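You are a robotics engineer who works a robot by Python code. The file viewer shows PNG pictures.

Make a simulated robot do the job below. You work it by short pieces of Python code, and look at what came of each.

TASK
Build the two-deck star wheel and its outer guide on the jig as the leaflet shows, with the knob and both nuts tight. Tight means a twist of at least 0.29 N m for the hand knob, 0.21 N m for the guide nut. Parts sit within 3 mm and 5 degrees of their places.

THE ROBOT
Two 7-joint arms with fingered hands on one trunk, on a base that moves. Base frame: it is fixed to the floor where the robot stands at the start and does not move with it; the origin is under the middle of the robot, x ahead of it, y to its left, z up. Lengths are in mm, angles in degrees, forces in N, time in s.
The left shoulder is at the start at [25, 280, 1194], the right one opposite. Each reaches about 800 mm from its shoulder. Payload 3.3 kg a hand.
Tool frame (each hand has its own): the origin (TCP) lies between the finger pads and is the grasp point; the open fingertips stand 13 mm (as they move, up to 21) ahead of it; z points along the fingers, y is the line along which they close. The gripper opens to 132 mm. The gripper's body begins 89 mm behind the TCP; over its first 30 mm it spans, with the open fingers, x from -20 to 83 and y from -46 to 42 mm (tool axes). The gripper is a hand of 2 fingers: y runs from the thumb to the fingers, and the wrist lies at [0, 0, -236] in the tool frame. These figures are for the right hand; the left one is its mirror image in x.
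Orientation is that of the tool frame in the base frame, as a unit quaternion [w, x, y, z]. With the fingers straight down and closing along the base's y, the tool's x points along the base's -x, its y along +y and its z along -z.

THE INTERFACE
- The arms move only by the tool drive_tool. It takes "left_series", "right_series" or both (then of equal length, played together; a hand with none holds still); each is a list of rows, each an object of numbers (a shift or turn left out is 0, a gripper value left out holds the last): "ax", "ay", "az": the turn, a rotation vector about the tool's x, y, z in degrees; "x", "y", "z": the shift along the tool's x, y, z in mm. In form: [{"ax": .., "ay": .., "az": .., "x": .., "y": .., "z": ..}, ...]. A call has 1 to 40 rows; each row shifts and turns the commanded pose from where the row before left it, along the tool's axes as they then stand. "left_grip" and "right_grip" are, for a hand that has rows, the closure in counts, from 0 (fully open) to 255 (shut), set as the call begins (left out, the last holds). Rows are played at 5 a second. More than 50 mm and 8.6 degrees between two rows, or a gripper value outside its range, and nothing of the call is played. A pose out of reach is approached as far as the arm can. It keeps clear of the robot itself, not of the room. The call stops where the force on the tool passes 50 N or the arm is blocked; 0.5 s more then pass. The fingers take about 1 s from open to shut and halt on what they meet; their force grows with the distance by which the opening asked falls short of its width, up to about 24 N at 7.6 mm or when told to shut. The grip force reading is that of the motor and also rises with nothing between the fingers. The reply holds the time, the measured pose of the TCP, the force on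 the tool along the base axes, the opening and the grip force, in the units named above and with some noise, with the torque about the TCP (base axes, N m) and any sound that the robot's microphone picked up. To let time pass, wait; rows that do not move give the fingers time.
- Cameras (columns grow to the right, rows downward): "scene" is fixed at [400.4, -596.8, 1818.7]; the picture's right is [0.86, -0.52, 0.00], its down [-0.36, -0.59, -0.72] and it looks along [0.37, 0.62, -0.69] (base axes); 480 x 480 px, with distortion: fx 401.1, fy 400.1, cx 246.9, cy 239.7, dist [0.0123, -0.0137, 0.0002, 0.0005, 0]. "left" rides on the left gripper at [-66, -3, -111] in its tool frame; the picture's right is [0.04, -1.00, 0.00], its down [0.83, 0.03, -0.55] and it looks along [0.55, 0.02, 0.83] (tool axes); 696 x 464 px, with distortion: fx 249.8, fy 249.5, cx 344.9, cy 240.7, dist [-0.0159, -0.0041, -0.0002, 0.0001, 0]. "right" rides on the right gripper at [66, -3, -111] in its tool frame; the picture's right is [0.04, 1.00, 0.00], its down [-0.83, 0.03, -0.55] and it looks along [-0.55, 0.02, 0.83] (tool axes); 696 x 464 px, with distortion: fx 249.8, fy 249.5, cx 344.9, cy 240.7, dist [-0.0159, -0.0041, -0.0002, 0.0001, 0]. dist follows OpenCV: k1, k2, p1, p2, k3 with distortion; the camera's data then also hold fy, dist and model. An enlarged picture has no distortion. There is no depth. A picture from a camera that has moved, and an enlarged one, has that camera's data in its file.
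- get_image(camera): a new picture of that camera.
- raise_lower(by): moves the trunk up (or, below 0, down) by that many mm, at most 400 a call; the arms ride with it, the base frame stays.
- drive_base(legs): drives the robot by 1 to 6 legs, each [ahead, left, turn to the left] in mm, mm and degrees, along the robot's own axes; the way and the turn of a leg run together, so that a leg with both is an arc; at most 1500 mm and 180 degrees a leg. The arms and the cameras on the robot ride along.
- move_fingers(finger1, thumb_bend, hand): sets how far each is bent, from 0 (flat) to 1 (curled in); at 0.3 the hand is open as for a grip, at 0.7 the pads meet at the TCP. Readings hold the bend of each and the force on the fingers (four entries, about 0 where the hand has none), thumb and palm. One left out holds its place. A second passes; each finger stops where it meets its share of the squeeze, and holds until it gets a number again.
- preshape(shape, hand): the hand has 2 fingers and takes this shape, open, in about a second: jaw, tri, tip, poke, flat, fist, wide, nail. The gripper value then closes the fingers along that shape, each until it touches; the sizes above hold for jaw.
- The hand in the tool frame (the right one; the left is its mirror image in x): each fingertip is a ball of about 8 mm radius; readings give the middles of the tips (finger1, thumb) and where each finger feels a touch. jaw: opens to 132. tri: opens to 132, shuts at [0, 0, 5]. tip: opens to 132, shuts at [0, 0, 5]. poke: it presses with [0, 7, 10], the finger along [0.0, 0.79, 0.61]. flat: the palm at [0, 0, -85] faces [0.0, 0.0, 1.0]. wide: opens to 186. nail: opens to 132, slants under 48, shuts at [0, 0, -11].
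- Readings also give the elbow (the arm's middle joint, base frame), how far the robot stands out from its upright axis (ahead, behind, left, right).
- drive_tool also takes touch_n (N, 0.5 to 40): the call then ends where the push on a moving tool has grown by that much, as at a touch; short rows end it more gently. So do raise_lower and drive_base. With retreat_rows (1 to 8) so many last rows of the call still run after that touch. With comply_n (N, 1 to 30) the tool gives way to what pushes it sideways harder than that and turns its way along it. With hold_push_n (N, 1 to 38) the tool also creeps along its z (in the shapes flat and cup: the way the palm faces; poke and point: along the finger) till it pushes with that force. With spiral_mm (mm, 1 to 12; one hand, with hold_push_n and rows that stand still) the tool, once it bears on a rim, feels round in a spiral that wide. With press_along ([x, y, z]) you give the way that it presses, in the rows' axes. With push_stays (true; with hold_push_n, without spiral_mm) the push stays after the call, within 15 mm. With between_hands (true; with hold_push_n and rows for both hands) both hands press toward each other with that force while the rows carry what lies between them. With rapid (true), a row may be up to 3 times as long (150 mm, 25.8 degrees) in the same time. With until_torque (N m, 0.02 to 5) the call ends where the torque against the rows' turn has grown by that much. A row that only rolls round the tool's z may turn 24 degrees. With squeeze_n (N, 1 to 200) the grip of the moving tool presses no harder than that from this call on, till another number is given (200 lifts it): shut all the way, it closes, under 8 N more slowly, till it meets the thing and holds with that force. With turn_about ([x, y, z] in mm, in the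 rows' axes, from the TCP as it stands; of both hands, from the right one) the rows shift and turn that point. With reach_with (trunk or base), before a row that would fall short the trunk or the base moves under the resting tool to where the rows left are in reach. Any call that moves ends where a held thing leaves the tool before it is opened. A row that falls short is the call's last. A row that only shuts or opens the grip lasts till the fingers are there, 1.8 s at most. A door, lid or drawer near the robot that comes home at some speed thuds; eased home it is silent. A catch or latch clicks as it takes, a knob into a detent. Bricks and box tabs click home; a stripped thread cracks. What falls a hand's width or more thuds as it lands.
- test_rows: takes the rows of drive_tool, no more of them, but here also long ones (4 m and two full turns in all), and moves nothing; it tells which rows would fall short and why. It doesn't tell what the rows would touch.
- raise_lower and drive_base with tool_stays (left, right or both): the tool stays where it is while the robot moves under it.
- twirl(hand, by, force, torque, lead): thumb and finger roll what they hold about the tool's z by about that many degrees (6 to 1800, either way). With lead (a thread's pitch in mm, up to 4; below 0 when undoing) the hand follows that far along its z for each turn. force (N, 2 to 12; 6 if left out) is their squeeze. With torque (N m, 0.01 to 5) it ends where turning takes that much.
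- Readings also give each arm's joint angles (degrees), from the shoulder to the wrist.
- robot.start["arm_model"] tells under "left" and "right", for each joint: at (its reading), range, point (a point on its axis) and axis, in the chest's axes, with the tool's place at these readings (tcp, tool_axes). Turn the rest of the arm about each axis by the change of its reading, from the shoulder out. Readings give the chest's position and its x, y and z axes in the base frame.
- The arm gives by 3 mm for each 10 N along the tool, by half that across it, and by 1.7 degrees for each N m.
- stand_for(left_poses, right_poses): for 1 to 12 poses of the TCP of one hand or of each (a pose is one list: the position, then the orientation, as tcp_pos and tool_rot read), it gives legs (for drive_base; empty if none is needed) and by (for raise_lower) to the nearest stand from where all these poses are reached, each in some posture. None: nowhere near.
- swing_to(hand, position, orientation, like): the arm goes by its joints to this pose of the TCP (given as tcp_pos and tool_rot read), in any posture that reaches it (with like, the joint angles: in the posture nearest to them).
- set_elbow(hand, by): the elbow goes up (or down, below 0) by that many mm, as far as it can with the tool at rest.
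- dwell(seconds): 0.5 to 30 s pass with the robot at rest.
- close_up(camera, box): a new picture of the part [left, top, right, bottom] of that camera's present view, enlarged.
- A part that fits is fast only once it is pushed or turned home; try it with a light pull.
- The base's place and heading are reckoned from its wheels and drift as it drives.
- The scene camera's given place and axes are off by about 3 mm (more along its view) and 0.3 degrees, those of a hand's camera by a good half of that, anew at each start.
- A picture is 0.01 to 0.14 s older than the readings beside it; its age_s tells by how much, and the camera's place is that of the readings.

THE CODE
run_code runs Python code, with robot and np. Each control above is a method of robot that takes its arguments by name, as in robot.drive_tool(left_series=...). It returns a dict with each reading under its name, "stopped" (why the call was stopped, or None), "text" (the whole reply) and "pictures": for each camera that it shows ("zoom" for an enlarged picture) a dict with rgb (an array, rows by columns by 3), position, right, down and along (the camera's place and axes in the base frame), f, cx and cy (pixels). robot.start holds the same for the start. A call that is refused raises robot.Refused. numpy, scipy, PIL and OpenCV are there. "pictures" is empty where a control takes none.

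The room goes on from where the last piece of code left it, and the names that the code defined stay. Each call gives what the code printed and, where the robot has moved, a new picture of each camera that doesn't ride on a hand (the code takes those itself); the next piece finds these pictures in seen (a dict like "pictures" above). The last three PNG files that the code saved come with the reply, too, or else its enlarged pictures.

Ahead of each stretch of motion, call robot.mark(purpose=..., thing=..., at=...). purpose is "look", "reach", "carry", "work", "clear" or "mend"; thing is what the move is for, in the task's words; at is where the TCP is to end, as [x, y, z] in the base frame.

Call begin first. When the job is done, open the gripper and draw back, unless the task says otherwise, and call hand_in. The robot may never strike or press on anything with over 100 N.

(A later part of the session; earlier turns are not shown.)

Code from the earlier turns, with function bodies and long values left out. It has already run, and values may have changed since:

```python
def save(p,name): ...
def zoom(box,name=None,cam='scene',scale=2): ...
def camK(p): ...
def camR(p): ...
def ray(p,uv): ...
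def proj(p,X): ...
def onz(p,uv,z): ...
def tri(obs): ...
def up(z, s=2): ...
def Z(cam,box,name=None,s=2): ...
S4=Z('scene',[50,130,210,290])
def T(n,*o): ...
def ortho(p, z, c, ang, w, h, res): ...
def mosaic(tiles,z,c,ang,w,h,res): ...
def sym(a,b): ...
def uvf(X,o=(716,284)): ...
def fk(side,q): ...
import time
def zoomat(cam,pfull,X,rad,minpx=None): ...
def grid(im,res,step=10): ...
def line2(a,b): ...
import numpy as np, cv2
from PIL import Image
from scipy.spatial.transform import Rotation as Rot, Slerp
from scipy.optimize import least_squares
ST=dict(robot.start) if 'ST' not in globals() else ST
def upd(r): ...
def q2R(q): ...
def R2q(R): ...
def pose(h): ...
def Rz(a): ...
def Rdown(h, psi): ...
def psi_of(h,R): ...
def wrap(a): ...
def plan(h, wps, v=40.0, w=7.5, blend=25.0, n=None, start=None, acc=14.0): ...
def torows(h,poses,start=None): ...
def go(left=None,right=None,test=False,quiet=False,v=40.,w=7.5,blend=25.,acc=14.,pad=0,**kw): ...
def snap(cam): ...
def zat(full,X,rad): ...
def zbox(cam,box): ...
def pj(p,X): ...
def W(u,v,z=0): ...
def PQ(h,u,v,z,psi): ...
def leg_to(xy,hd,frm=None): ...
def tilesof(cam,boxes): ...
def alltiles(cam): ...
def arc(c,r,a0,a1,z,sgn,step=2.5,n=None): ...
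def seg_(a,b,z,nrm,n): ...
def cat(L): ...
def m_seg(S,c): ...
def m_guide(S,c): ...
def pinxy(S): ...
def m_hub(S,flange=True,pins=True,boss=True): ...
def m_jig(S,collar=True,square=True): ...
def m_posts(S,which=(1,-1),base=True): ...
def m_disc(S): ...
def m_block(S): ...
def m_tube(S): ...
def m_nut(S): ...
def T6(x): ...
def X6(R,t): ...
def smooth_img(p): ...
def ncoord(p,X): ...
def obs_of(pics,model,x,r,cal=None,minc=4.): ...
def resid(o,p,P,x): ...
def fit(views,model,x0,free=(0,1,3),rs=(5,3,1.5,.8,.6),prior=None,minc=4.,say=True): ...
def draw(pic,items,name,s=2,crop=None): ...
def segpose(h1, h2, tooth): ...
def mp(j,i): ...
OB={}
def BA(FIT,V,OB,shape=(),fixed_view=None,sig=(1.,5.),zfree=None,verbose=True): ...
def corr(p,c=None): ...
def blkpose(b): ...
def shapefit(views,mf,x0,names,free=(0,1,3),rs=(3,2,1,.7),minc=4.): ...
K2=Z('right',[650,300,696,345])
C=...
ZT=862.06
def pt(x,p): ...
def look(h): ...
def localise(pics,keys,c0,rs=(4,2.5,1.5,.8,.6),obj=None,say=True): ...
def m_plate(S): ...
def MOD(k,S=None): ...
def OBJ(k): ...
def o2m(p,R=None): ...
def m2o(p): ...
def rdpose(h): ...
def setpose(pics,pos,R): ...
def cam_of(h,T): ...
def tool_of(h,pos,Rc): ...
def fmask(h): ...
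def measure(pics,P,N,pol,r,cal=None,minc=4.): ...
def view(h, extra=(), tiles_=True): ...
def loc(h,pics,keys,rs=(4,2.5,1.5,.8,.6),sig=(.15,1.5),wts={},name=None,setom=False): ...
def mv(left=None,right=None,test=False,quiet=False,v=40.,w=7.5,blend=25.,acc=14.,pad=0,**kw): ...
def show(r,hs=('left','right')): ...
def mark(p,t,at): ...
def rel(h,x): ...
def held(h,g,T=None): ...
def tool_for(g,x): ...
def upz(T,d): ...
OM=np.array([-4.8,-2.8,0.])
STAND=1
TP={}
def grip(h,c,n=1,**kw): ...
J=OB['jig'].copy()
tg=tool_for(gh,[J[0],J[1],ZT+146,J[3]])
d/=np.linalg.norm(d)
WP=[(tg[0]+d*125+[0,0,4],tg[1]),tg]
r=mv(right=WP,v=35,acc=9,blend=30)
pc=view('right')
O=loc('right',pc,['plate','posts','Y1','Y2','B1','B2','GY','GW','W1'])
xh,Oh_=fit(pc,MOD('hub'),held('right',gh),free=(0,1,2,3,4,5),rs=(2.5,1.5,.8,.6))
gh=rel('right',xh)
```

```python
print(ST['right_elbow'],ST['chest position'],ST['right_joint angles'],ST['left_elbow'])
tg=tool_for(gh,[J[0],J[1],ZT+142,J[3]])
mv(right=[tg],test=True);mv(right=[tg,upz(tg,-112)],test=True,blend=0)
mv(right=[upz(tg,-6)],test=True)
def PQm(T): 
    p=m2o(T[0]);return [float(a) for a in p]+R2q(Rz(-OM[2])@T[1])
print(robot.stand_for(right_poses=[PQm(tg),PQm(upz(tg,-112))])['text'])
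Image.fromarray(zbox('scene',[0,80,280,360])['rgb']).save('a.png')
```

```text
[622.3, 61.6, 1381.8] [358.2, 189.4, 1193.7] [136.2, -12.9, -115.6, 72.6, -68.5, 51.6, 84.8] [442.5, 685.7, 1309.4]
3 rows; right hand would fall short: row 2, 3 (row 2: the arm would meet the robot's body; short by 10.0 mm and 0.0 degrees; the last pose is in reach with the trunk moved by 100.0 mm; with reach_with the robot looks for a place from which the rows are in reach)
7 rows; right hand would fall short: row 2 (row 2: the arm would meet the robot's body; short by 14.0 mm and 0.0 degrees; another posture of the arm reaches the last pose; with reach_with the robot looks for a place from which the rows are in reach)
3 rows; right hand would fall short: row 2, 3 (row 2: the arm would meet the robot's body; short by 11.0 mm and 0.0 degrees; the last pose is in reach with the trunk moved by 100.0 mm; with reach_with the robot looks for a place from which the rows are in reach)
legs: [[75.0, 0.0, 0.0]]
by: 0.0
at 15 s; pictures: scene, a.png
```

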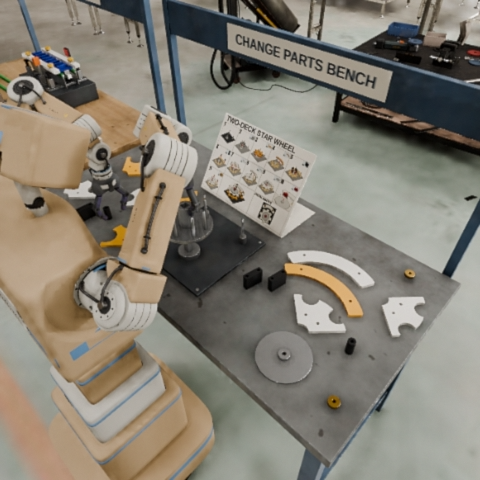

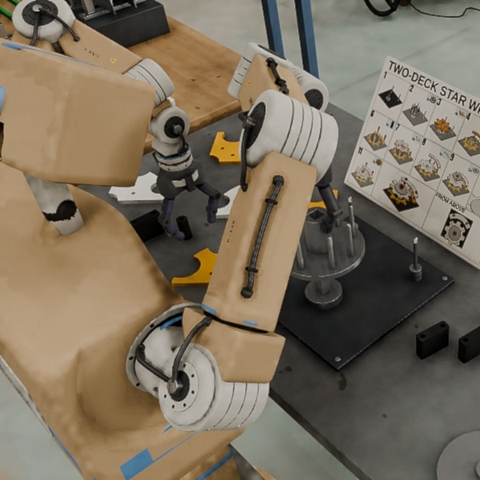

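```python
lib4=r'''
AM=robot.start['arm_model']
_AP={s:np.array(AM[s]['point']) for s in AM};_AA={s:np.array(AM[s]['axis'])/np.linalg.norm(AM[s]['axis'],axis=1)[:,None] for s in AM}
def _rod(a,t):
    K=np.array([[0,-a[2],a[1]],[a[2],0,-a[0]],[-a[1],a[0],0]]);return np.eye(3)+np.sin(t)*K+(1-np.cos(t))*K@K
def fkj(side,q):
    m=AM[side];R=np.eye(3);t=np.zeros(3);pts=[];ax=[]
    for p,a,d in zip(_AP[side],_AA[side],np.radians(np.array(q)-m['at'])):
        pts.append(R@p+t);ax.append(R@a);Ri=_rod(a,d);t=R@(p-Ri@p)+t;R=R@Ri
    return R@np.array(m['tcp'])+t,R@np.array(m['tool_axes']).T,np.array(pts),np.array(ax)
def ik(side,p,R,q0,ez=None,q2min=-11,q7free=False):
    lo=np.array(AM[side]['range'])[:,0].astype(float);hi=np.array(AM[side]['range'])[:,1].astype(float);lo[1]=q2min
    if q7free:lo[6],hi[6]=-720,720
    def f(q):
        a,B,pts,_=fkj(side,q);e=np.r_[a-p,Rot.from_matrix(B@R.T).as_rotvec()*300]
        return np.r_[e,(pts[3][2]-ez)*.01 if ez is not None else 0,(q-q0)*1e-3]
    s=least_squares(f,np.clip(q0,lo+.1,hi-.1),bounds=(lo,hi),max_nfev=60);return s.x,np.linalg.norm(s.fun[:6]),fkj(side,s.x)[2][3]
def tochest(T):
    p=m2o(T[0]);R=Rz(-OM[2])@T[1];A=np.array(ST['chest axes']);return A@(p-ST['chest position']),A@R
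'''
exec(lib4);open('lib4.py','w').write(lib4)
p,R=tochest(TP['right']);a=fkj('right',ST['right_joint angles']);print(p,a[0],a[2][3],np.array(ST['chest axes'])@(np.array(ST['right_elbow'])-ST['chest position']))
for dz in(0,-50,-112):
    p,R=tochest(upz(tg,dz))
    for ez in(200,160,120,80,40,0):
        q,e,el=ik('right',p,R,np.array(ST['right_joint angles']),ez,q2min=-23);print(dz,ez,q.round(0),round(e,1),el.round(0))
```

```text
[ 375.81  -17.5  -105.36] [ 371.21  -16.01 -103.26] [ 215.92 -189.98  193.99] [ 215.07 -193.55  194.32]
0 200 [ 140.  -17. -127.   72.  -49.   59.   96.] 0.0 [ 201. -172.  200.]
0 160 [ 129.  -18. -109.   58.  -84.   46.   71.] 0.0 [ 229. -164.  163.]
0 120 [ 129.  -18. -109.   58.  -84.   46.   71.] 0.0 [ 229. -164.  163.]
0 80 [ 129.  -18. -109.   58.  -84.   46.   71.] 0.0 [ 229. -164.  163.]
0 40 [ 129.  -18. -109.   58.  -84.   46.   71.] 0.0 [ 229. -164.  163.]
0 0 [ 129.  -18. -109.   58.  -84.   46.   71.] 0.0 [ 229. -164.  163.]
-50 200 [ 136.  -17. -130.   78.  -42.   51.  102.] 0.0 [ 216. -173.  185.]
-50 160 [ 128.  -15. -116.   71.  -66.   44.   87.] 0.0 [ 239. -179.  160.]
-50 120 [ 120.  -15. -103.   63.  -84.   33.   76.] 0.0 [ 256. -178.  133.]
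-50 80 [ 120.  -15. -103.   63.  -84.   33.   76.] 0.0 [ 256. -178.  133.]
-50 40 [ 120.  -15. -103.   63.  -84.   33.   76.] 0.0 [ 256. -178.  133.]
-50 0 [ 120.  -15. -103.   63.  -84.   33.   76.] 0.0 [ 256. -178.  133.]
-112 200 [ 135.  -23. -144.   83.  -18.   45.  117.] 0.0 [ 216. -151.  170.]
-112 160 [ 130.  -19. -134.   81.  -35.   43.  107.] 0.0 [ 233. -166.  159.]
-112 120 [ 118.  -14. -114.   73.  -67.   33.   88.] 0.0 [ 264. -183.  120.]
-112 80 [ 111.  -14. -103.   68.  -80.   24.   80.] 0.0 [ 276. -185.   94.]
-112 40 [109. -14. -99.  66. -84.  20.  78.] 0.0 [ 279. -185.   86.]
-112 0 [109. -14. -99.  66. -84.  20.  78.] 0.0 [ 279. -185.   86.]
at 15 s; pictures: none, as the robot has not moved
```

```python
tilt=Rot.from_euler('y',1.8,degrees=True).as_matrix()   # level axes -> chest axes
def reach(side,x,y,z,q0=None,q2min=-9):
    p=tilt@np.array([x-10,y,z]);R=tilt@Rdown(side,90 if side=='left' else -90)
    best=None
    for q00 in ([q0] if q0 is not None else [])+[np.array([115,10,-110,90,-65,30,0.])]:
        q,e,el=ik(side,p,R,q00,None,q2min,True)
        if best is None or e<best[1]:best=(q,e)
        if e<.5:break
    return best
t0=time.time()
for z in(-420,-370,-320,-270,-220,-170,-120):
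    row=[]
    for x in(200,250,300,350,400,450,480):
        lo,hi=-120,280;q=None
        if reach('left',x,280 if x>=300 else 150,z)[1]>.5 and x>=300:row.append(None);continue
        if x<300:hi=100
        for it in range(6):
            m=(lo+hi)/2;qq,e=reach('left',x,m,z,q)
            if e<.5:hi=m;q=qq
            else:lo=m
        row.append(round(hi))
    print(z,row)
print(time.time()-t0)
```

```text
-420 [35, 18, 11, 18, 42, 86, 124]
-370 [42, 18, 11, 18, 36, 74, 105]
-320 [42, 18, 11, 11, 30, 68, 99]
-270 [35, 14, 5, 11, 30, 68, 99]
-220 [21, 7, 5, 11, 30, 68, 105]
-170 [4, -3, -1, 11, 36, 80, 118]
-120 [-13, -10, -1, 18, 49, 99, 130]
43.99023127555847
at 15 s; pictures: none, as the robot has not moved
```

```python
J=OB['jig']
def uv(p): return (Rz(-J[3])@(np.array([p[0],p[1],0])-[J[0],J[1],0]))[:2]
def M_(u,v,z=0): return np.array([J[0],J[1],ZT+z])+Rz(J[3])@np.array([u,v,0.])
kn=tri([(corr(S4),(634,91)),(corr(dict(K2,c=C['r1'],cam='right')),(1736-960+400,548))]);print(kn)
OB['knob']=np.array([kn[0][0],kn[0][1],ZT,0,0,0])
GP={k:uv(pt(OB[k],[115.5 if k[0] in 'YW' else (180 if k[0]=='G' else 0),0,0])) for k in 'Y1 Y2 Y3 Y4 GY B1 B2 B3 B4 T1 T2 W1 W2 W3 W4 GW disc knob N1 N2'.split()}
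print({k:v.round(0).tolist() for k,v in GP.items()})
def dirs(r):return dict(far=(r,0),left=(0,r),near=(-r,0),right=(0,-r))
PH=[(['hub'],dict(c=(0,0))),('Y1 Y2 Y3 Y4'.split(),dirs(115.5)),(['GY'],dict(g=(181,0))),('B1 B2 B3 B4'.split(),dirs(58)),(['T1','T2'],dict(pL=(157.6,91),pR=(157.6,-91))),('W1 W2 W3 W4'.split(),dirs(115.5)),(['GW'],dict(g=(178,0))),(['disc'],dict(c=(0,0))),(['knob'],dict(c=(0,0))),(['N1','N2'],dict(pL=(157.6,91),pR=(157.6,-91)))]
def torob(st,p):
    return (Rz(-st[2])@np.array([p[0]-st[0],p[1]-st[1],0]))[:2]
def feas(h,st,p,dmax=492,dmin=250,mg=0):
    x,y=torob(st,p);y=y if h==0 else -y;d=np.hypot(x-25,y-280)
    return dmin<=d<=dmax and y>=mg+np.interp(x,[350,400,450,480],[42,58,95,125]) and x>=np.interp(y,[300,450,700],[225,120,40])
def extent(th):
    a=np.radians(abs(th));return (96-20)*np.cos(a)+(90-20)*np.sin(a)+20
def legclear(st):
    m=1e9
    for s in(1,-1):
        for u in(-170,-125):
            x,y=np.abs(torob(st,(u,s*628)));m=min(m,np.hypot(max(x-180,0),max(y-150,0))-92)
    return m
stands=[(-232-extent(th)-b,v,th) for th in range(-75,76,5) for v in range(-440,441,20) for b in(0,20,45,75,110)]
stands=[s for s in stands if legclear(s)>35]
keys=[(h,k) for h in(0,1) for k in GP]+[(h,(i,s)) for h in(0,1) for i,(ps,sl) in enumerate(PH) for s in sl]
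def sig(st):return frozenset((h,k) for h,k in keys if feas(h,st,GP[k] if isinstance(k,str) else PH[k[0]][1][k[1]],dmax=505 if k=='N2' else 492))
SG={}
for s in stands:SG.setdefault(sig(s),[]).append(s)
mx=[a for a in SG if not any(a<b for b in SG)];print(len(stands),len(SG),len(mx))
print([k for k in GP if not any((0,k) in a or (1,k) in a for a in mx)])
```

```text
(array([873.06, 953.05, 888.58]), [0.06, 0.06])
{'Y1': [-90.0, 271.0], 'Y2': [153.0, 266.0], 'Y3': [218.0, 548.0], 'Y4': [276.0, 425.0], 'GY': [220.0, -400.0], 'B1': [55.0, -233.0], 'B2': [99.0, -292.0], 'B3': [71.0, 626.0], 'B4': [-129.0, 416.0], 'T1': [-78.0, 355.0], 'T2': [59.0, -577.0], 'W1': [126.0, -447.0], 'W2': [267.0, -661.0], 'W3': [80.0, 401.0], 'W4': [-26.0, 586.0], 'GW': [302.0, -357.0], 'disc': [-73.0, -462.0], 'knob': [326.0, 602.0], 'N1': [-88.0, -629.0], 'N2': [412.0, -567.0]}
6267 2128 200
['N2']
at 15 s; pictures: none, as the robot has not moved
```

```python
def sig(st):return frozenset((h,k) for h,k in keys if feas(h,st,GP[k] if isinstance(k,str) else PH[k[0]][1][k[1]],dmax=535 if k=='N2' else 492))
SG={}
for s in stands:SG.setdefault(sig(s),[]).append(s)
mx=[a for a in SG if not any(a<b for b in SG)]
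PHOF={k:i for i,(ps,sl) in enumerate(PH) for k in ps}
def closure(state,a):
    # state: (phase, parts left of this phase incl. held, slots left, heldL, heldR)
    seen={state:[]};stack=[state]
    while stack:
        s=stack.pop();ph,pl,sl,hl,hr=s
        if ph==len(PH):continue
        H=[hl,hr]
        for h in(0,1):
            nxt=[]
            if H[h] is None:
                for k in GP:
                    if (h,k) in a and k not in H and (k in pl or ph<PHOF[k]<=ph+2 or (k=='knob' and 5<=ph<8)):
                        G=list(H);G[h]=k;nxt.append(((ph,pl,sl,*G),'LR'[h]+':'+k))
            elif PHOF[H[h]]==ph:
                for q in sl:
                    if (h,(ph,q)) in a:
                        G=list(H);G[h]=None;p2=pl-{H[h]};s2=sl-{q};f=ph
                        if not p2:
                            f+=1;p2,s2=(frozenset(PH[f][0]),frozenset(PH[f][1])) if f<len(PH) else (frozenset(),frozenset())
                        nxt.append(((f,p2,s2,*G),'LR'[h]+':'+H[h]+'>'+q))
            for n,act in nxt:
                if n not in seen:seen[n]=seen[s]+[act];stack.append(n)
    return seen
def prog(s):return sum(len(PH[i][0]) for i in range(s[0]))+(len(PH[s[0]][0])-len(s[1]) if s[0]<len(PH) else 0)
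def cen(a):
    A=np.array(SG[a]);return A[np.argmin(np.abs((A-A.mean(0))/[1,1,.2]).sum(1))]
CEN={a:cen(a) for a in mx}
def search(s0,st0,beam=250):
    lev={s0:(0,[],st0)}
    for n in range(14):
        new={}
        for s,(c,path,st) in lev.items():
            for a in mx:
                st2=CEN[a];c2=c+np.hypot(*(st2[:2]-st[:2]))+4*abs(st2[2]-st[2])
                for s2,acts in closure(s,a).items():
                    if acts and (s2 not in new or c2<new[s2][0]):new[s2]=(c2,path+[(st2,acts)],st2)
        done=[v for s,v in new.items() if s[0]==len(PH)]
        if done:return min(done,key=lambda v:v[0])
        o=sorted(new,key=lambda s:(-prog(s)-.45*((s[3] is not None)+(s[4] is not None))*0,new[s][0]))
        best=prog(o[0]);o=[s for s in o if prog(s)>=best-3]
        lev={s:new[s] for s in o[:beam]};print(n+1,len(new),best)
t0=time.time()
res=search((0,frozenset(['hub']),frozenset(['c']),None,'hub'),np.array([-385,0,0]),beam=200);print(time.time()-t0,res[0])
for st,acts in res[1]:print(st.round(0),acts)
```

```text
1 173 3
2 2307 5
3 1099 9
4 1561 11
5 876 14
6 1305 16
7 491 18
8 277 19
9 39 20
3.7802560329437256 3124.9147024626495
[-344.  -40.   15.] ['R:hub>c', 'R:GY', 'L:Y1', 'L:Y1>left']
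[-375.   80.  -45.] ['L:Y4', 'L:Y4>far', 'L:Y3', 'L:Y3>near', 'L:Y2', 'L:Y2>right']
[-339.  120.   10.] ['R:GY>g', 'R:B2', 'R:B2>left', 'R:B1', 'R:B1>right', 'L:B3']
[-328.  -60.    0.] ['L:B3>far', 'L:B4', 'L:B4>near', 'L:T1', 'L:T1>pL']
[-359.    0.   10.] ['R:T2', 'R:T2>pR', 'R:W1', 'R:W1>right', 'L:W4', 'L:W4>left', 'L:W3']
[-354. -240.   35.] ['R:W2', 'L:W3>near']
[-348. -300.   65.] ['R:W2>far', 'R:GW', 'R:GW>g', 'R:N2']
[-354. -340.  -35.] ['L:disc']
[-353.  240.  -55.] ['L:disc>c', 'L:knob', 'L:knob>c']
[-344.  100.   15.] ['R:N2>pR', 'R:N1', 'R:N1>pL']
at 15 s; pictures: none, as the robot has not moved
```

```python
def search(s0,st0,beam=400,hold=250,nmax=14):
    lev={s0:(0,[],st0)};sols=[]
    for n in range(nmax):
        new={}
        for s,(c,path,st) in lev.items():
            for a in mx:
                st2=CEN[a];c2=c+np.hypot(*(st2[:2]-st[:2]))+4*abs(st2[2]-st[2])+(hold*((s[3] is not None)+(s[4] is not None)) if n else 0)
                for s2,acts in closure(s,a).items():
                    if acts and (s2 not in new or c2<new[s2][0]):new[s2]=(c2,path+[(st2,acts)],st2)
        sols+=[v for s,v in new.items() if s[0]==len(PH)]
        if len(sols)>=2:return sols
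        o=sorted([s for s in new if s[0]<len(PH)],key=lambda s:(-prog(s),new[s][0]));best=prog(o[0])
        lev={s:new[s] for s in o[:beam*4] if prog(s)>=best-4}
def margin(h,st,p,dmax=505):
    x,y=torob(st,p);y=y if h==0 else -y;d=np.hypot(x-25,y-280)
    return min(d-235,dmax-d,y-np.interp(x,[350,400,450,480],[15,33,72,105]),x-np.interp(y,[300,450,700],[205,100,20]))
def actpts(acts):
    out=[]
    for a in acts:
        h='LR'.index(a[0]);k=a[2:].split('>')
        out.append((h,GP[k[0]] if len(k)==1 else PH[PHOF[k[0]]][1][k[1]],548 if a[2:]=='N2' else 505))
    return out
def beststand(acts,gap=232):
    pts=actpts(acts);best=None
    for s in stands:
        m=min(margin(h,s,p,dm) for h,p,dm in pts)
        if best is None or m>best[0]:best=(m,s)
    s=np.array(best[1],float);m=best[0]
    for it in range(1500):
        c=s+np.random.randn(3)*[4,6,1.2];c[0]=min(c[0],-gap-extent(c[2]))
        if legclear(c)<35:continue
        mm=min(margin(h,c,p,dm) for h,p,dm in pts)
        if mm>m:s,m=c,mm
    return s,m,[round(margin(h,s,p,dm)) for h,p,dm in pts]
t0=time.time()
for res in search((0,frozenset(['hub']),frozenset(['c']),None,'hub'),np.array([-385,0,0]),beam=300):
    print(res[0],time.time()-t0)
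    for st,acts in res[1]:s,m,ms=beststand(acts);print(s.round(0),round(m),acts,ms)
```

```text
4599.942159363444 15.790663003921509
[-500.  250.   25.] 125 ['R:hub>c', 'R:Y1', 'R:Y1>right'] [125, 127, 125]
[-357.   98.  -34.] 36 ['L:Y4', 'L:Y4>left', 'L:Y3', 'L:Y3>far', 'L:Y2', 'L:Y2>near', 'L:B3'] [36, 37, 44, 70, 103, 36, 38]
[-462.  -98.   55.] 38 ['R:GY', 'R:GY>g', 'R:B2', 'R:B2>left', 'R:B1', 'R:B1>right'] [38, 39, 87, 134, 38, 49]
[-384. -100.  -14.] 50 ['L:B3>far', 'L:B4', 'L:B4>near', 'L:T1', 'L:T1>pL'] [119, 57, 50, 51, 50]
[-361. -241.   41.] 24 ['R:T2', 'R:T2>pR', 'R:W2', 'R:W2>right'] [24, 36, 24, 123]
[-458.   55.  -28.] 99 ['L:W4', 'L:W4>left', 'L:W3', 'L:W3>near'] [99, 114, 106, 99]
[-355. -377.  -44.] 29 ['L:W1', 'L:W1>far', 'L:GW', 'L:GW>g', 'L:disc'] [133, 29, 29, 88, 45]
[-350.  329.  -62.] 57 ['L:disc>c', 'L:knob', 'L:knob>c'] [57, 57, 57]
[-345.   88.   16.] 25 ['R:N1', 'R:N1>pL'] [25, 25]
[-348. -363.   64.] 39 ['R:N2', 'R:N2>pR'] [39, 60]
3499.0833776500913 26.237152576446533
[-340.   -7.   11.] 41 ['R:hub>c', 'L:Y1', 'L:Y1>left'] [41, 41, 41]
[-373.  127.  -48.] 60 ['L:Y4', 'L:Y4>far', 'L:Y3', 'L:Y3>near', 'L:Y2', 'L:Y2>right'] [62, 110, 60, 61, 67, 60]
[-463. -101.   55.] 38 ['R:GY', 'R:GY>g', 'R:B2', 'R:B2>far', 'R:B1', 'R:B1>right'] [39, 38, 87, 132, 39, 50]
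[-457.  167.  -40.] 86 ['L:B3', 'L:B3>near'] [86, 86]
[-342.  -67.   13.] 26 ['R:T2', 'L:B4', 'L:B4>left', 'R:T2>pR'] [108, 88, 26, 26]
[-465.  -24.  -31.] 34 ['L:T1', 'L:T1>pL', 'L:W4', 'L:W4>left', 'L:W3', 'L:W3>near'] [34, 34, 34, 78, 77, 40]
[-354. -218.   50.] 23 ['R:W2', 'R:W2>far', 'R:W1', 'R:W1>right', 'R:GW', 'R:GW>g'] [23, 60, 23, 53, 80, 23]
[-415.   77.   15.] 135 ['R:disc', 'R:disc>c'] [135, 135]
[-350.  328.  -62.] 57 ['L:knob', 'L:knob>c'] [57, 57]
[-345.   87.   16.] 25 ['R:N1', 'R:N1>pL'] [25, 25]
[-349. -366.   63.] 39 ['R:N2', 'R:N2>pR'] [39, 54]
at 15 s; pictures: none, as the robot has not moved
```

```python
def drive_to(st,via=(),**kw):
    global STAND
    legs=[];frm=list(ST['robot x, y, heading'])
    for s in list(via)+[st]:
        p=m2o(M_(s[0],s[1]));hd=J[3]+s[2]-OM[2];legs.append(leg_to(p,hd,frm));frm=[p[0],p[1],hd]
    r=upd(robot.drive_base(legs=legs,**kw));STAND+=1
    for h in('left','right'):TP[h]=rdpose(h)
    print(legs,'now at',where());show(r);return r
def where():
    x,y,h=ST['robot x, y, heading'];return np.r_[uv(o2m([x,y,0])),h+OM[2]-J[3]]
print(where())
mark('carry','hub',tg[0])
r=drive_to((-346,-5,11),tool_stays='both')
pc=view('right');O=loc('right',pc,['plate','posts','Y1','Y2','B1','B2','GY','GW','W1'],rs=(6,4,2.5,1.5,.8,.6),sig=(.5,5),setom=True)
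xh,Oh_=fit(pc,MOD('hub'),held('right',gh),free=(0,1,2,3,4,5),rs=(2.5,1.5,.8,.6));gh=rel('right',xh);print(gh[1],J)
draw(pc[0],[(MOD('hub'),xh,Oh_[0])]+[(MOD(k),OBJ(k),O[k]) for k in O],'a.png',s=1);
tg=tool_for(gh,[J[0],J[1],ZT+142,J[3]]);mv(right=[tg,upz(tg,-112)],test=True,blend=0);
```

```text
[-390.73   -0.01    0.05]
[[44.1, -9.3, 10.95]] now at [-342.46  -10.04   11.15]
t 17.6 stopped: None
left [557.6 525.4 945.8] psi 105.6 F [1.3, 0.1, 0.1] T [0.02, -0.04, 0.02] w 54.5 gf 0.1 tips [[0.3, 35.0, 5.3], [0.1, -35.7, 4.9]] ff [0.1, 0.0] q [122, 33, -113, 132, -69, 15, -4]
right [ 715.9  268.3 1076.1] psi -163.6 F [0.1, -0.3, -7.0] T [-0.02, -0.01, 0.01] w 37.4 gf 23.4 tips [[-0.5, 27.6, 5.6], [0.1, -26.1, 4.2]] ff [21.8, 21.8] q [136, 4, -103, 100, -72, 42, 107]
  > right_touch: [[-0.7, 21.6, 5.2], [-0.4, -21.3, 3.7]]
loc right [ 717.72  268.31 1076.88] psi -163.71 lean [0.16 0.07] | -readings [1.87 0.35 0.5 ] [ 0.09 -0.02 -0.22] | -planned [1.82 0.01 0.78] | {'plate': (164, 0.12), 'posts': (64, 0.11), 'Y1': (180, 0.06), 'Y2': (46, 0.02), 'B1': (116, 0.19), 'B2': (115, 0.13), 'GY': (88, 0.05), 'GW': (5, 0.06), 'W1': (161, 0.04)}
OM [-2.88 -2.43 -0.22]
fit [ 718.34  267.84 1007.55   15.14   -0.09   -0.29] n 222/280 inl 173 med 0.111
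[-0.25 -0.66 69.33] [718.09 286.24 862.06  15.35   0.     0.  ]
7 rows; every row is in reach
at 18 s; pictures: scene, a.png
```

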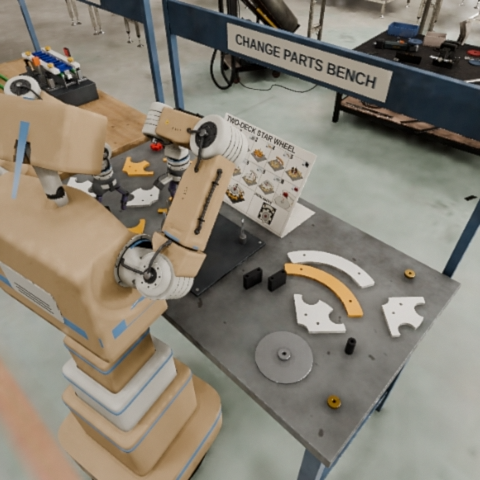

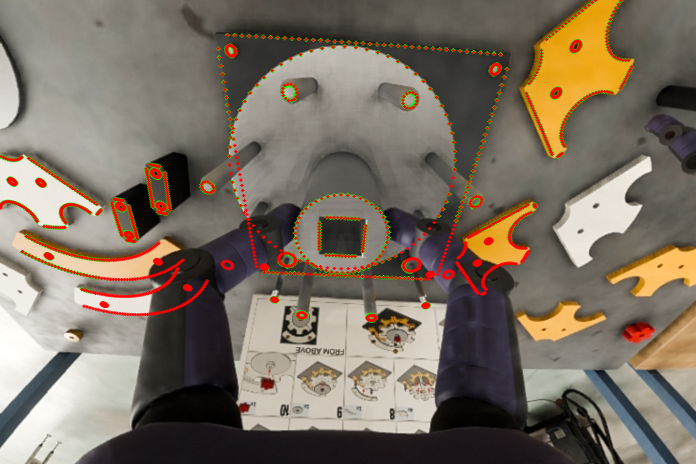

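```python
_mv0=mv
def mv(left=None,right=None,test=False,force=False,v=40.,w=7.5,blend=25.,acc=14.,pad=0,**kw):
    if not force:
        W_={h:x for h,x in(('left',left),('right',right)) if x is not None}
        N=max(len(plan(h,x,v,w,blend,acc=acc,start=TP[h])) for h,x in W_.items())
        r=robot.test_rows(**{h+'_series':torows(h,plan(h,x,v,w,blend,n=N,acc=acc,start=TP[h]),start=TP[h]) for h,x in W_.items()})
        ok='every row is in reach' in r['text'] and 'short' not in r['text']
        if test or not ok:print(N,'rows;','; '.join(l for l in r['text'].split('\n') if 'fingertips' not in l))
        if test:return ok
        if not ok:raise RuntimeError('out of reach, not moved')
    return _mv0(left,right,False,False,v,w,blend,acc,pad,**kw) if 'quiet' not in kw else _mv0(left,right,v=v,w=w,blend=blend,acc=acc,pad=pad,**kw)
tg=tool_for(gh,[J[0],J[1],ZT+144,J[3]])
mark('carry','hub',tg[0]-[0,0,114])
r=mv(right=[tg,upz(tg,-43)],v=12,acc=5,blend=5)
pc=view('right');O=loc('right',pc,['plate','posts','Y1','Y2','B1','B2','GY','W1'])
xh,Oh_=fit(pc,MOD('hub'),held('right',gh),free=(0,1,2,3,4,5),rs=(2.5,1.5,.8,.6));gh=rel('right',xh);print(gh[1],J)
draw(pc[0],[(MOD('hub'),xh,Oh_[0])]+[(MOD(k),OBJ(k),O[k]) for k in O],'a.png',s=1);
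```

```text
8 rows t 19.7 stopped: None
right [ 718.74  286.15 1031.6 ] psi -163.9 F [-0.6, -0.5, -6.8] T [0.02, -0.03, -0.01] w 37.4 gf 24.1 tips [[-0.5, 27.6, 5.6], [0.1, -26.1, 4.2]] ff [21.8, 21.9] q [132, 2, -108, 101, -65, 36, 111]
  > right_touch: [[-0.3, 21.8, 4.9], [0.1, -21.5, 4.1]]
  > right joints allow a turn about the tool's z of: [60.0, -300.0]
loc right [ 718.05  285.48 1032.12] psi -163.74 lean [-0.12  0.6 ] | -readings [-0.45 -0.95  0.1 ] [0.04 0.06 0.02] | -planned [ 0.39 -0.92 -0.27] | {'plate': (195, 0.13), 'posts': (85, 0.15), 'Y1': (166, 0.08), 'Y2': (33, 0.03), 'B1': (116, 0.21), 'B2': (116, 0.15), 'GY': (96, 0.07), 'W1': (62, 0.03)}
fit [718.66 285.61 962.65  14.92  -0.21   0.2 ] n 220/280 inl 171 med 0.110
[-0.56 -0.78 69.47] [718.09 286.24 862.06  15.35   0.     0.  ]
at 20 s; pictures: scene, a.png
```

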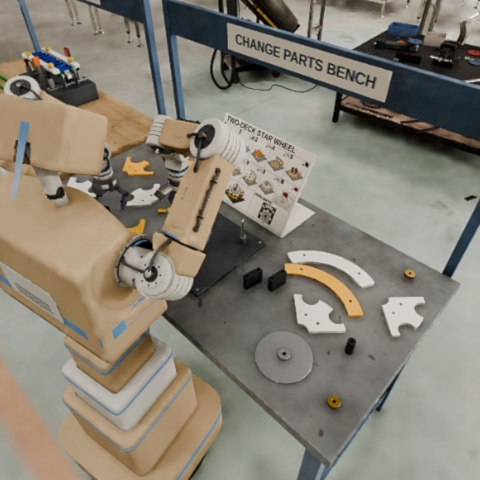

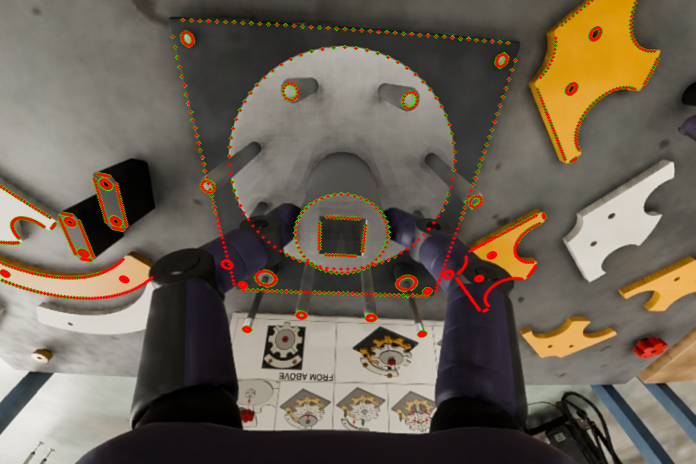

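```python
def straight(h,T,first=None,step=5.,**kw):
    # rows from TP to T in even steps; 'first' is a pose reached in the first row
    p0,R0=TP[h];poses=[]
    if first is not None:poses.append(first);p0,R0=first
    n=max(int(np.ceil(np.linalg.norm(T[0]-p0)/step)),1);rv=Rot.from_matrix(T[1]@R0.T).as_rotvec()
    poses+=[(p0+(T[0]-p0)*i/n,Rot.from_rotvec(rv*i/n).as_matrix()@R0) for i in range(1,n+1)]
    r=upd(robot.drive_tool(**{h+'_series':torows(h,poses,start=TP[h])},**kw))
    TP[h]=rdpose(h) if (r['stopped'] or 'hold_push_n' in kw or 'comply_n' in kw or 'touch_n' in kw) else T
    show(r,(h,));return r
t1=tool_for(gh,[J[0],J[1],ZT+98.5,J[3]]);t2=tool_for(gh,[J[0],J[1],ZT+27,J[3]])
r=straight('right',t2,first=t1,step=5,touch_n=6)
print(held('right',gh)-[0,0,ZT,0,0,0])
pc=view('right');O=loc('right',pc,['plate','posts','Y1','B1','B2','GY'])
xh,Oh_=fit(pc,MOD('hub'),held('right',gh),free=(0,1,2,3,4,5),rs=(2.5,1.5,.8,.6));gh=rel('right',xh);print(xh[2]-ZT,gh[1],J)
draw(pc[0],[(MOD('hub'),xh,Oh_[0])]+[(MOD(k),OBJ(k),O[k]) for k in O],'a.png',s=1);
```

```text
t 23.6 stopped: stopped in row 16 (right hand): the force on the tool changed by as much as was asked; the commanded pose now lies on the row's line, as far along as the tool got
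right [719.05 287.85 961.1 ] psi -163.3 F [0.2, -1.4, -4.6] T [0.03, 0.01, 0.03] w 37.7 gf 23.8 tips [[-0.5, 27.6, 5.6], [0.1, -26.1, 4.2]] ff [23.0, 24.3] q [122, 0, -111, 103, -62, 25, 113]
  > right_touch: [[0.3, 22.1, 5.5], [-0.2, -20.7, 3.5]]
  > right joints allow a turn about the tool's z of: [60.0, -270.0]
  > stopped in row 16 (right hand): the force on the tool changed by as much as was asked; the commanded pose now lies on the row's line, as far along as the tool got
[719.63 287.51  29.57  15.34  -0.08  -0.17]
loc right [717.41 286.75 961.79] psi -163.21 lean [-0.21  0.32] | -readings [-1.23 -0.84  0.48] [ 0.1  -0.11 -0.  ] | -planned [-1.63 -1.09  0.69] | {'plate': (164, 0.16), 'posts': (46, 0.34), 'Y1': (126, 0.1), 'B1': (116, 0.26), 'B2': (79, 0.12), 'GY': (67, 0.06)}
fit [717.61 286.56 892.6   15.05   0.05   0.04] n 223/280 inl 184 med 0.065
30.54425774221579 [-0.26 -0.69 69.18] [718.09 286.24 862.06  15.35   0.     0.  ]
at 24 s; pictures: scene, a.png
```

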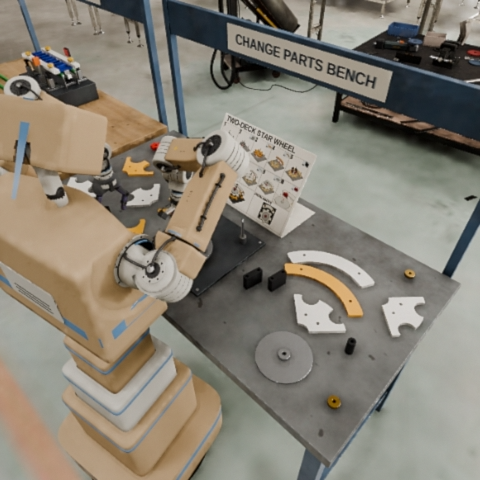

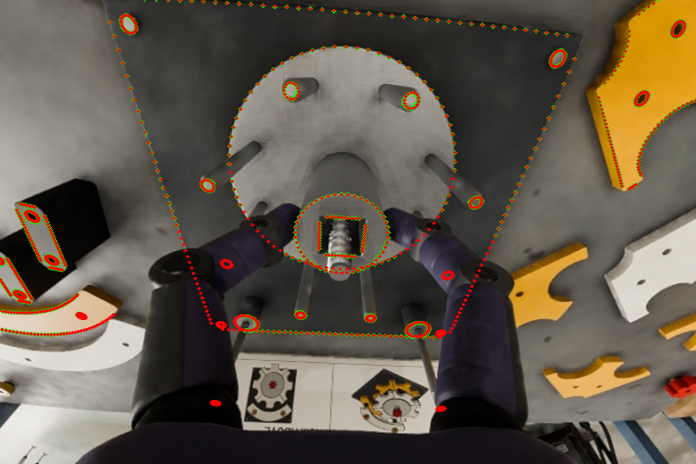

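```python
OB['hub']=np.array([xh[0],xh[1],ZT+30,xh[3],0,0])
TP['left']=rdpose('left')
pl=view('left');O=loc('left',pl,['Y1','Y2','W3','plate'],name='a.png')
def rob(x,y,z):
    s=where();q=Rz(s[2])@np.array([x,y,0.]);return M_(s[0]+q[0],s[1]+q[1],z)
def hdg(): return where()[2]+J[3]
GL=(pt(OB['Y1'],[114.5,0,22]),Rdown('left',OB['Y1'][3]))
park=(rob(330,-290,185),Rdown('right',hdg()-150))
mark('clear','hub',park[0])
r=grip('right',138)
WR=[upz(TP['right'],75),park]
r=mv(left=[GL],right=WR,v=40,acc=12,blend=30)
pl=view('left');O=loc('left',pl,['Y1','Y2','W3','plate'],name='a.png')
```

```text
loc left [558.73 524.37 946.44] psi 105.47 lean [-0.18 -0.06] | -readings [-1.74 -1.49  0.3 ] [-0.04  0.02  0.07] | -planned [-1.65 -1.8   0.54] | {'Y1': (143, 0.04), 'Y2': (181, 0.05), 'W3': (120, 0.11), 'plate': (122, 0.14)}
t 24.8 stopped: None
right [717.94 286.95 961.8 ] psi -163.3 F [0.3, -0.3, 0.1] T [0.01, -0.03, 0.0] w 60.5 gf 0.0 tips [[0.1, 38.2, 5.4], [-0.4, -39.2, 4.6]] ff [0.0, 0.1] q [122, 0, -111, 103, -62, 25, 113]
  > left_mean force: [-0.01, 0.28, -0.11]
  > right_mean force: [0.56, -0.6, -0.69]
  > right joints allow a turn about the tool's z of: [60.0, -270.0]
12 rows t 28.3 stopped: None
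left [563.06 521.76 884.4 ] psi 105.4 F [0.6, 0.6, -0.6] T [0.0, 0.02, 0.01] w 54.6 gf 0.1 tips [[0.3, 35.0, 5.3], [0.1, -35.7, 4.9]] ff [0.0, 0.1] q [112, 31, -118, 129, -66, 3, -6]
right [ 817.11   74.46 1047.8 ] psi -123.8 F [-0.3, -0.2, -0.3] T [-0.01, 0.02, 0.02] w 60.3 gf 0.1 tips [[0.1, 38.2, 5.4], [-0.4, -39.2, 4.6]] ff [0.0, 0.0] q [145, 39, -125, 120, -72, 35, 44]
  > left joints allow a turn about the tool's z of: [160.0, -180.0]
  > right joints allow a turn about the tool's z of: [130.0, -220.0]
loc left [559.91 521.44 884.13] psi 105.44 lean [-0.21 -0.06] | -readings [-2.28 -0.36 -0.43] [-0.09  0.01  0.07] | -planned [-0.04 -1.01  0.07] | {'Y1': (141, 0.06), 'Y2': (94, 0.05), 'W3': (63, 0.1), 'plate': (100, 0.26)}
at 28 s; pictures: scene, a.png
```

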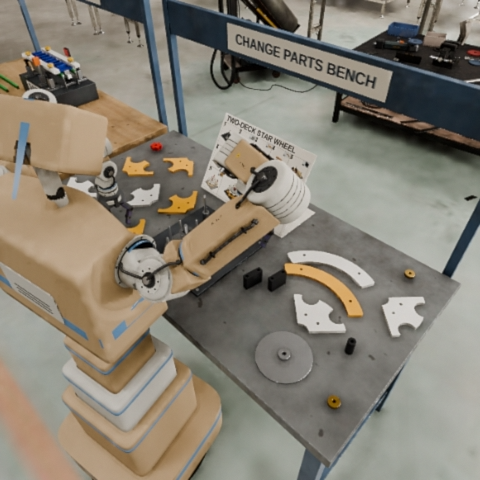

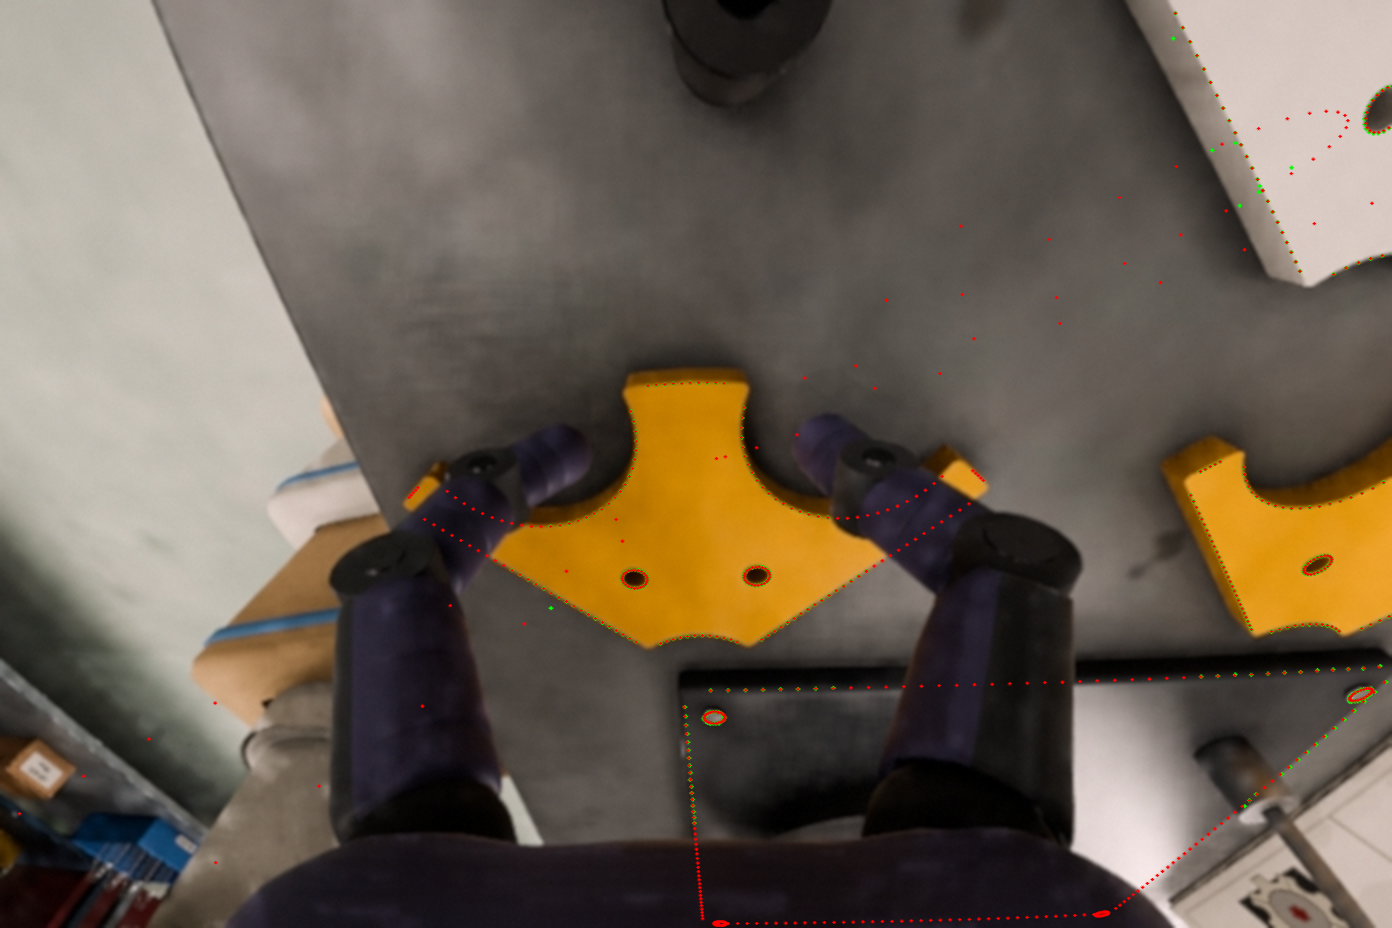

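```python
def pj(p,X):
    c=(np.asarray(X,float)-p['position'])@camR(p).T
    z=np.where(c[...,2]>1,c[...,2],1e-3);x=c[...,0]/z;y=c[...,1]/z
    if 'dist' in p:
        D=p['dist'];r2=np.minimum(x*x+y*y,4);rad=1+D[0]*r2+D[1]*r2*r2
        x,y=x*rad+2*D[2]*np.clip(x*y,-4,4)+D[3]*(r2+2*np.minimum(x*x,4)),y*rad+D[2]*(r2+2*np.minimum(y*y,4))+2*D[3]*np.clip(x*y,-4,4)
    return np.stack([p['f']*x+p['cx'],p.get('fy',p['f'])*y+p['cy']],-1)
OM[:2]+=[-1.6,-0.6]
GL=(pt(OB['Y1'],[113.5,0,8]),Rdown('left',OB['Y1'][3]))
mark('reach','yellow star segment',GL[0]+[0,0,4])
r=straight('left',GL,first=upz(GL,11),step=1.6,touch_n=2.5)
pl=view('left');O=loc('left',pl,['Y1','Y2','W3'],name='a.png');print(TP['left'][0][2]-ZT)
```

```text
t 30.3 stopped: stopped in row 7 (left hand): the force on the tool changed by as much as was asked; the commanded pose now lies on the row's line, as far along as the tool got
left [559.67 522.57 874.5 ] psi 105.1 F [0.2, 0.1, 2.0] T [-0.04, 0.03, 0.03] w 54.2 gf 0.0 tips [[0.3, 35.0, 5.3], [0.1, -35.7, 4.9]] ff [2.4, 0.0] q [110, 30, -118, 129, -66, 1, -6]
  > left_touch: [[0.3, 34.6, 14.0], -]
  > left joints allow a turn about the tool's z of: [160.0, -180.0]
  > stopped in row 7 (left hand): the force on the tool changed by as much as was asked; the commanded pose now lies on the row's line, as far along as the tool got
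loc left [559.84 521.31 874.33] psi 105.15 lean [-0.04  0.01] | -readings [-0.7  -0.49 -0.56] [ 0.   -0.01 -0.03] | -planned [ 0.17 -1.26 -0.17] | {'Y1': (143, 0.06), 'Y2': (90, 0.05), 'W3': (26, 0.05)}
12.266467033634285
at 30 s; pictures: scene, a.png
```

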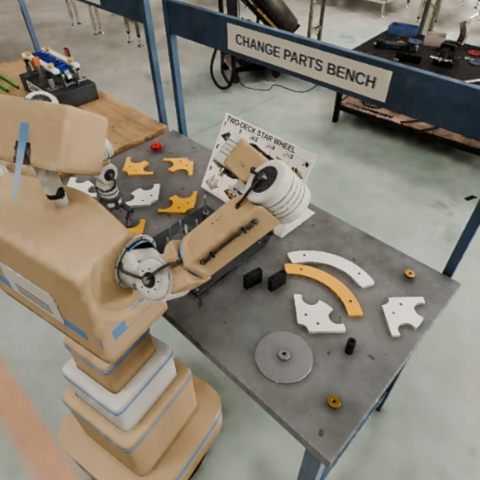

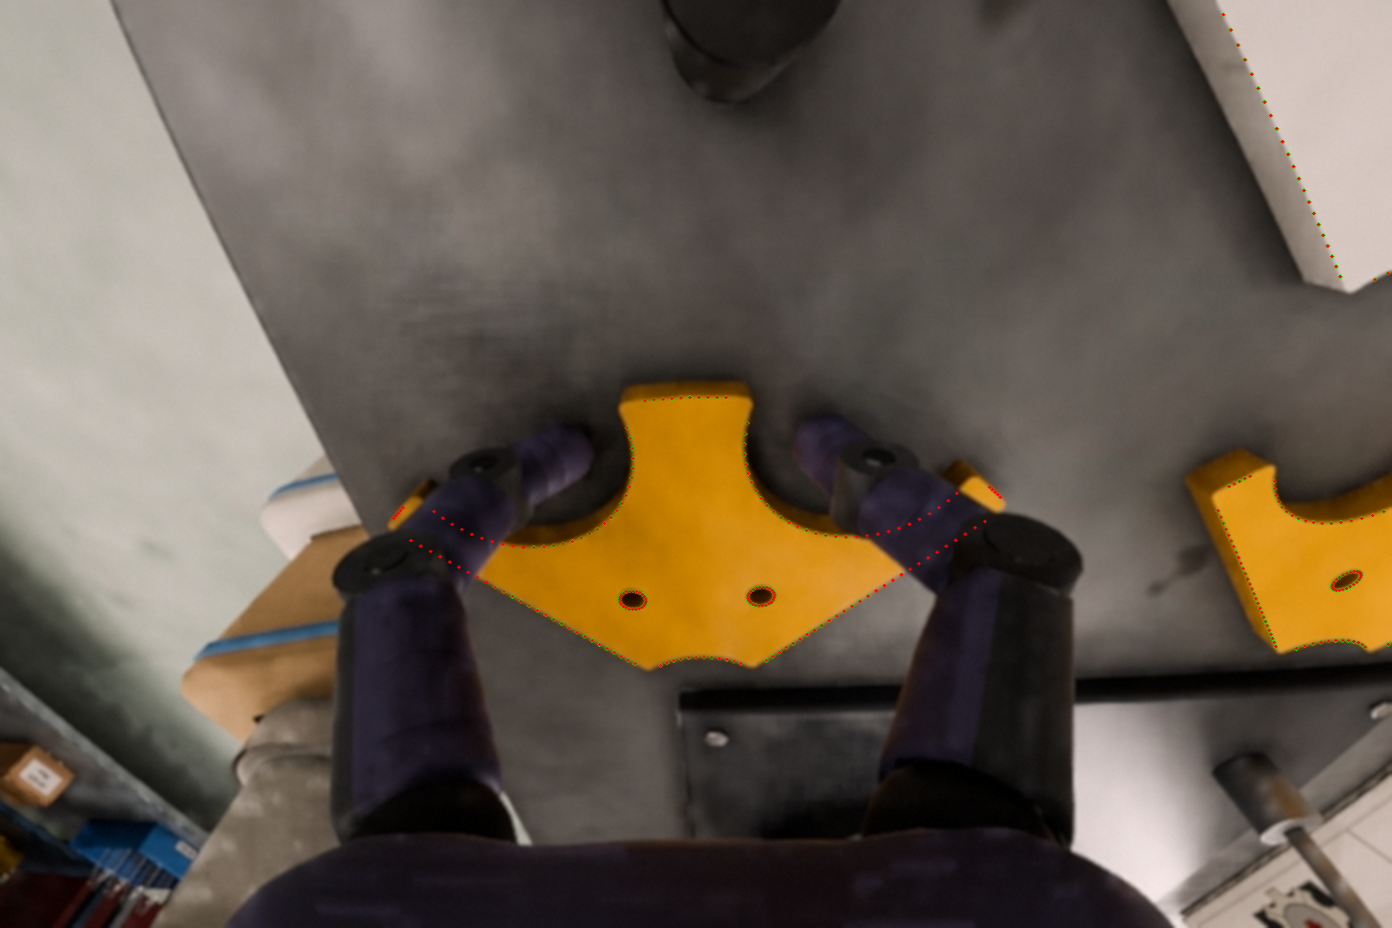

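```python
def inhand(h,pics,k,x0,free=(0,1,2,3,4,5),rs=(3,1.5,.8,.6),prior=None,minc=4.):
    x,O=fit(pics,MOD(k),x0,free=free,rs=rs,prior=prior,minc=minc);g=rel(h,x);print('  above bench %.2f'%(x[2]-ZT),'origin in tool',g[1]);return x,g,O[0]
r=grip('left',255)
pl=view('left');O=loc('left',pl,['Y2','W3','T1','plate'])
x,g,Oy=inhand('left',pl,'Y1',OB['Y1'])
mark('carry','yellow star segment',pt(OB['hub'],[0,114,23]))
r=mv(left=[upz(TP['left'],25)],v=10,acc=4)
pl=view('left');O=loc('left',pl,['Y2','W3','T1','plate'])
x,g,Oy=inhand('left',pl,'Y1',held('left',g),rs=(6,4,3,1.5,.8,.6))
draw(pl[0],[(MOD('Y1'),x,Oy)],'a.png');
```

```text
t 32.0 stopped: None
left [559.87 522.97 875.2 ] psi 105.1 F [0.0, -0.5, -0.4] T [-0.01, 0.0, 0.0] w 27.4 gf 24.2 tips [[0.7, 21.3, 4.3], [-0.4, -19.1, 4.0]] ff [16.8, 17.2] q [110, 30, -118, 129, -66, 1, -6]
  > left_mean force: [-0.68, -0.26, 2.25]
  > left_touch: [[-0.5, 17.6, 3.2], [1.1, -13.7, 3.8]]
  > right_mean force: [0.0, -0.04, -0.02]
  > left joints allow a turn about the tool's z of: [160.0, -180.0]
loc left [560.24 521.19 873.84] psi 105.28 lean [-0.01  0.16] | -readings [ 0.27 -1.24 -0.93] [ 0.13 -0.08  0.15] | -planned [ 0.41 -0.12 -0.48] | {'Y2': (90, 0.07), 'W3': (26, 0.1), 'T1': (15, 0.05), 'plate': (94, 0.29)}
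fit [589.49 411.31 861.84 105.11  -0.15   0.08] n 114/196 inl 114 med 0.024
  above bench -0.22 origin in tool [113.74   0.75  11.69]
5 rows t 33.4 stopped: None
left [561.57 522.56 899.9 ] psi 105.1 F [0.4, 0.3, -0.9] T [-0.01, 0.03, -0.02] w 27.4 gf 23.7 tips [[0.7, 21.3, 4.3], [0.5, -18.3, 4.4]] ff [20.9, 20.8] q [114, 31, -116, 130, -68, 5, -5]
  > left_touch: [[-0.2, 17.0, 4.6], [-0.3, -13.0, 3.2]]
  > left joints allow a turn about the tool's z of: [160.0, -180.0]
loc left [560.23 521.2  899.56] psi 105.20 lean [0.11 0.14] | -readings [-0.68 -0.63 -0.24] [-0.05  0.01  0.08] | -planned [-0.01  0.01  0.72] | {'Y2': (128, 0.04), 'W3': (64, 0.1), 'T1': (36, 0.45), 'plate': (108, 0.26)}
fit [584.42 421.75 881.24 104.03  -7.87   1.29] n 56/196 inl 41 med 0.069
  above bench 19.18 origin in tool [102.35   2.78  18.12]
at 33 s; pictures: scene, a.png
```

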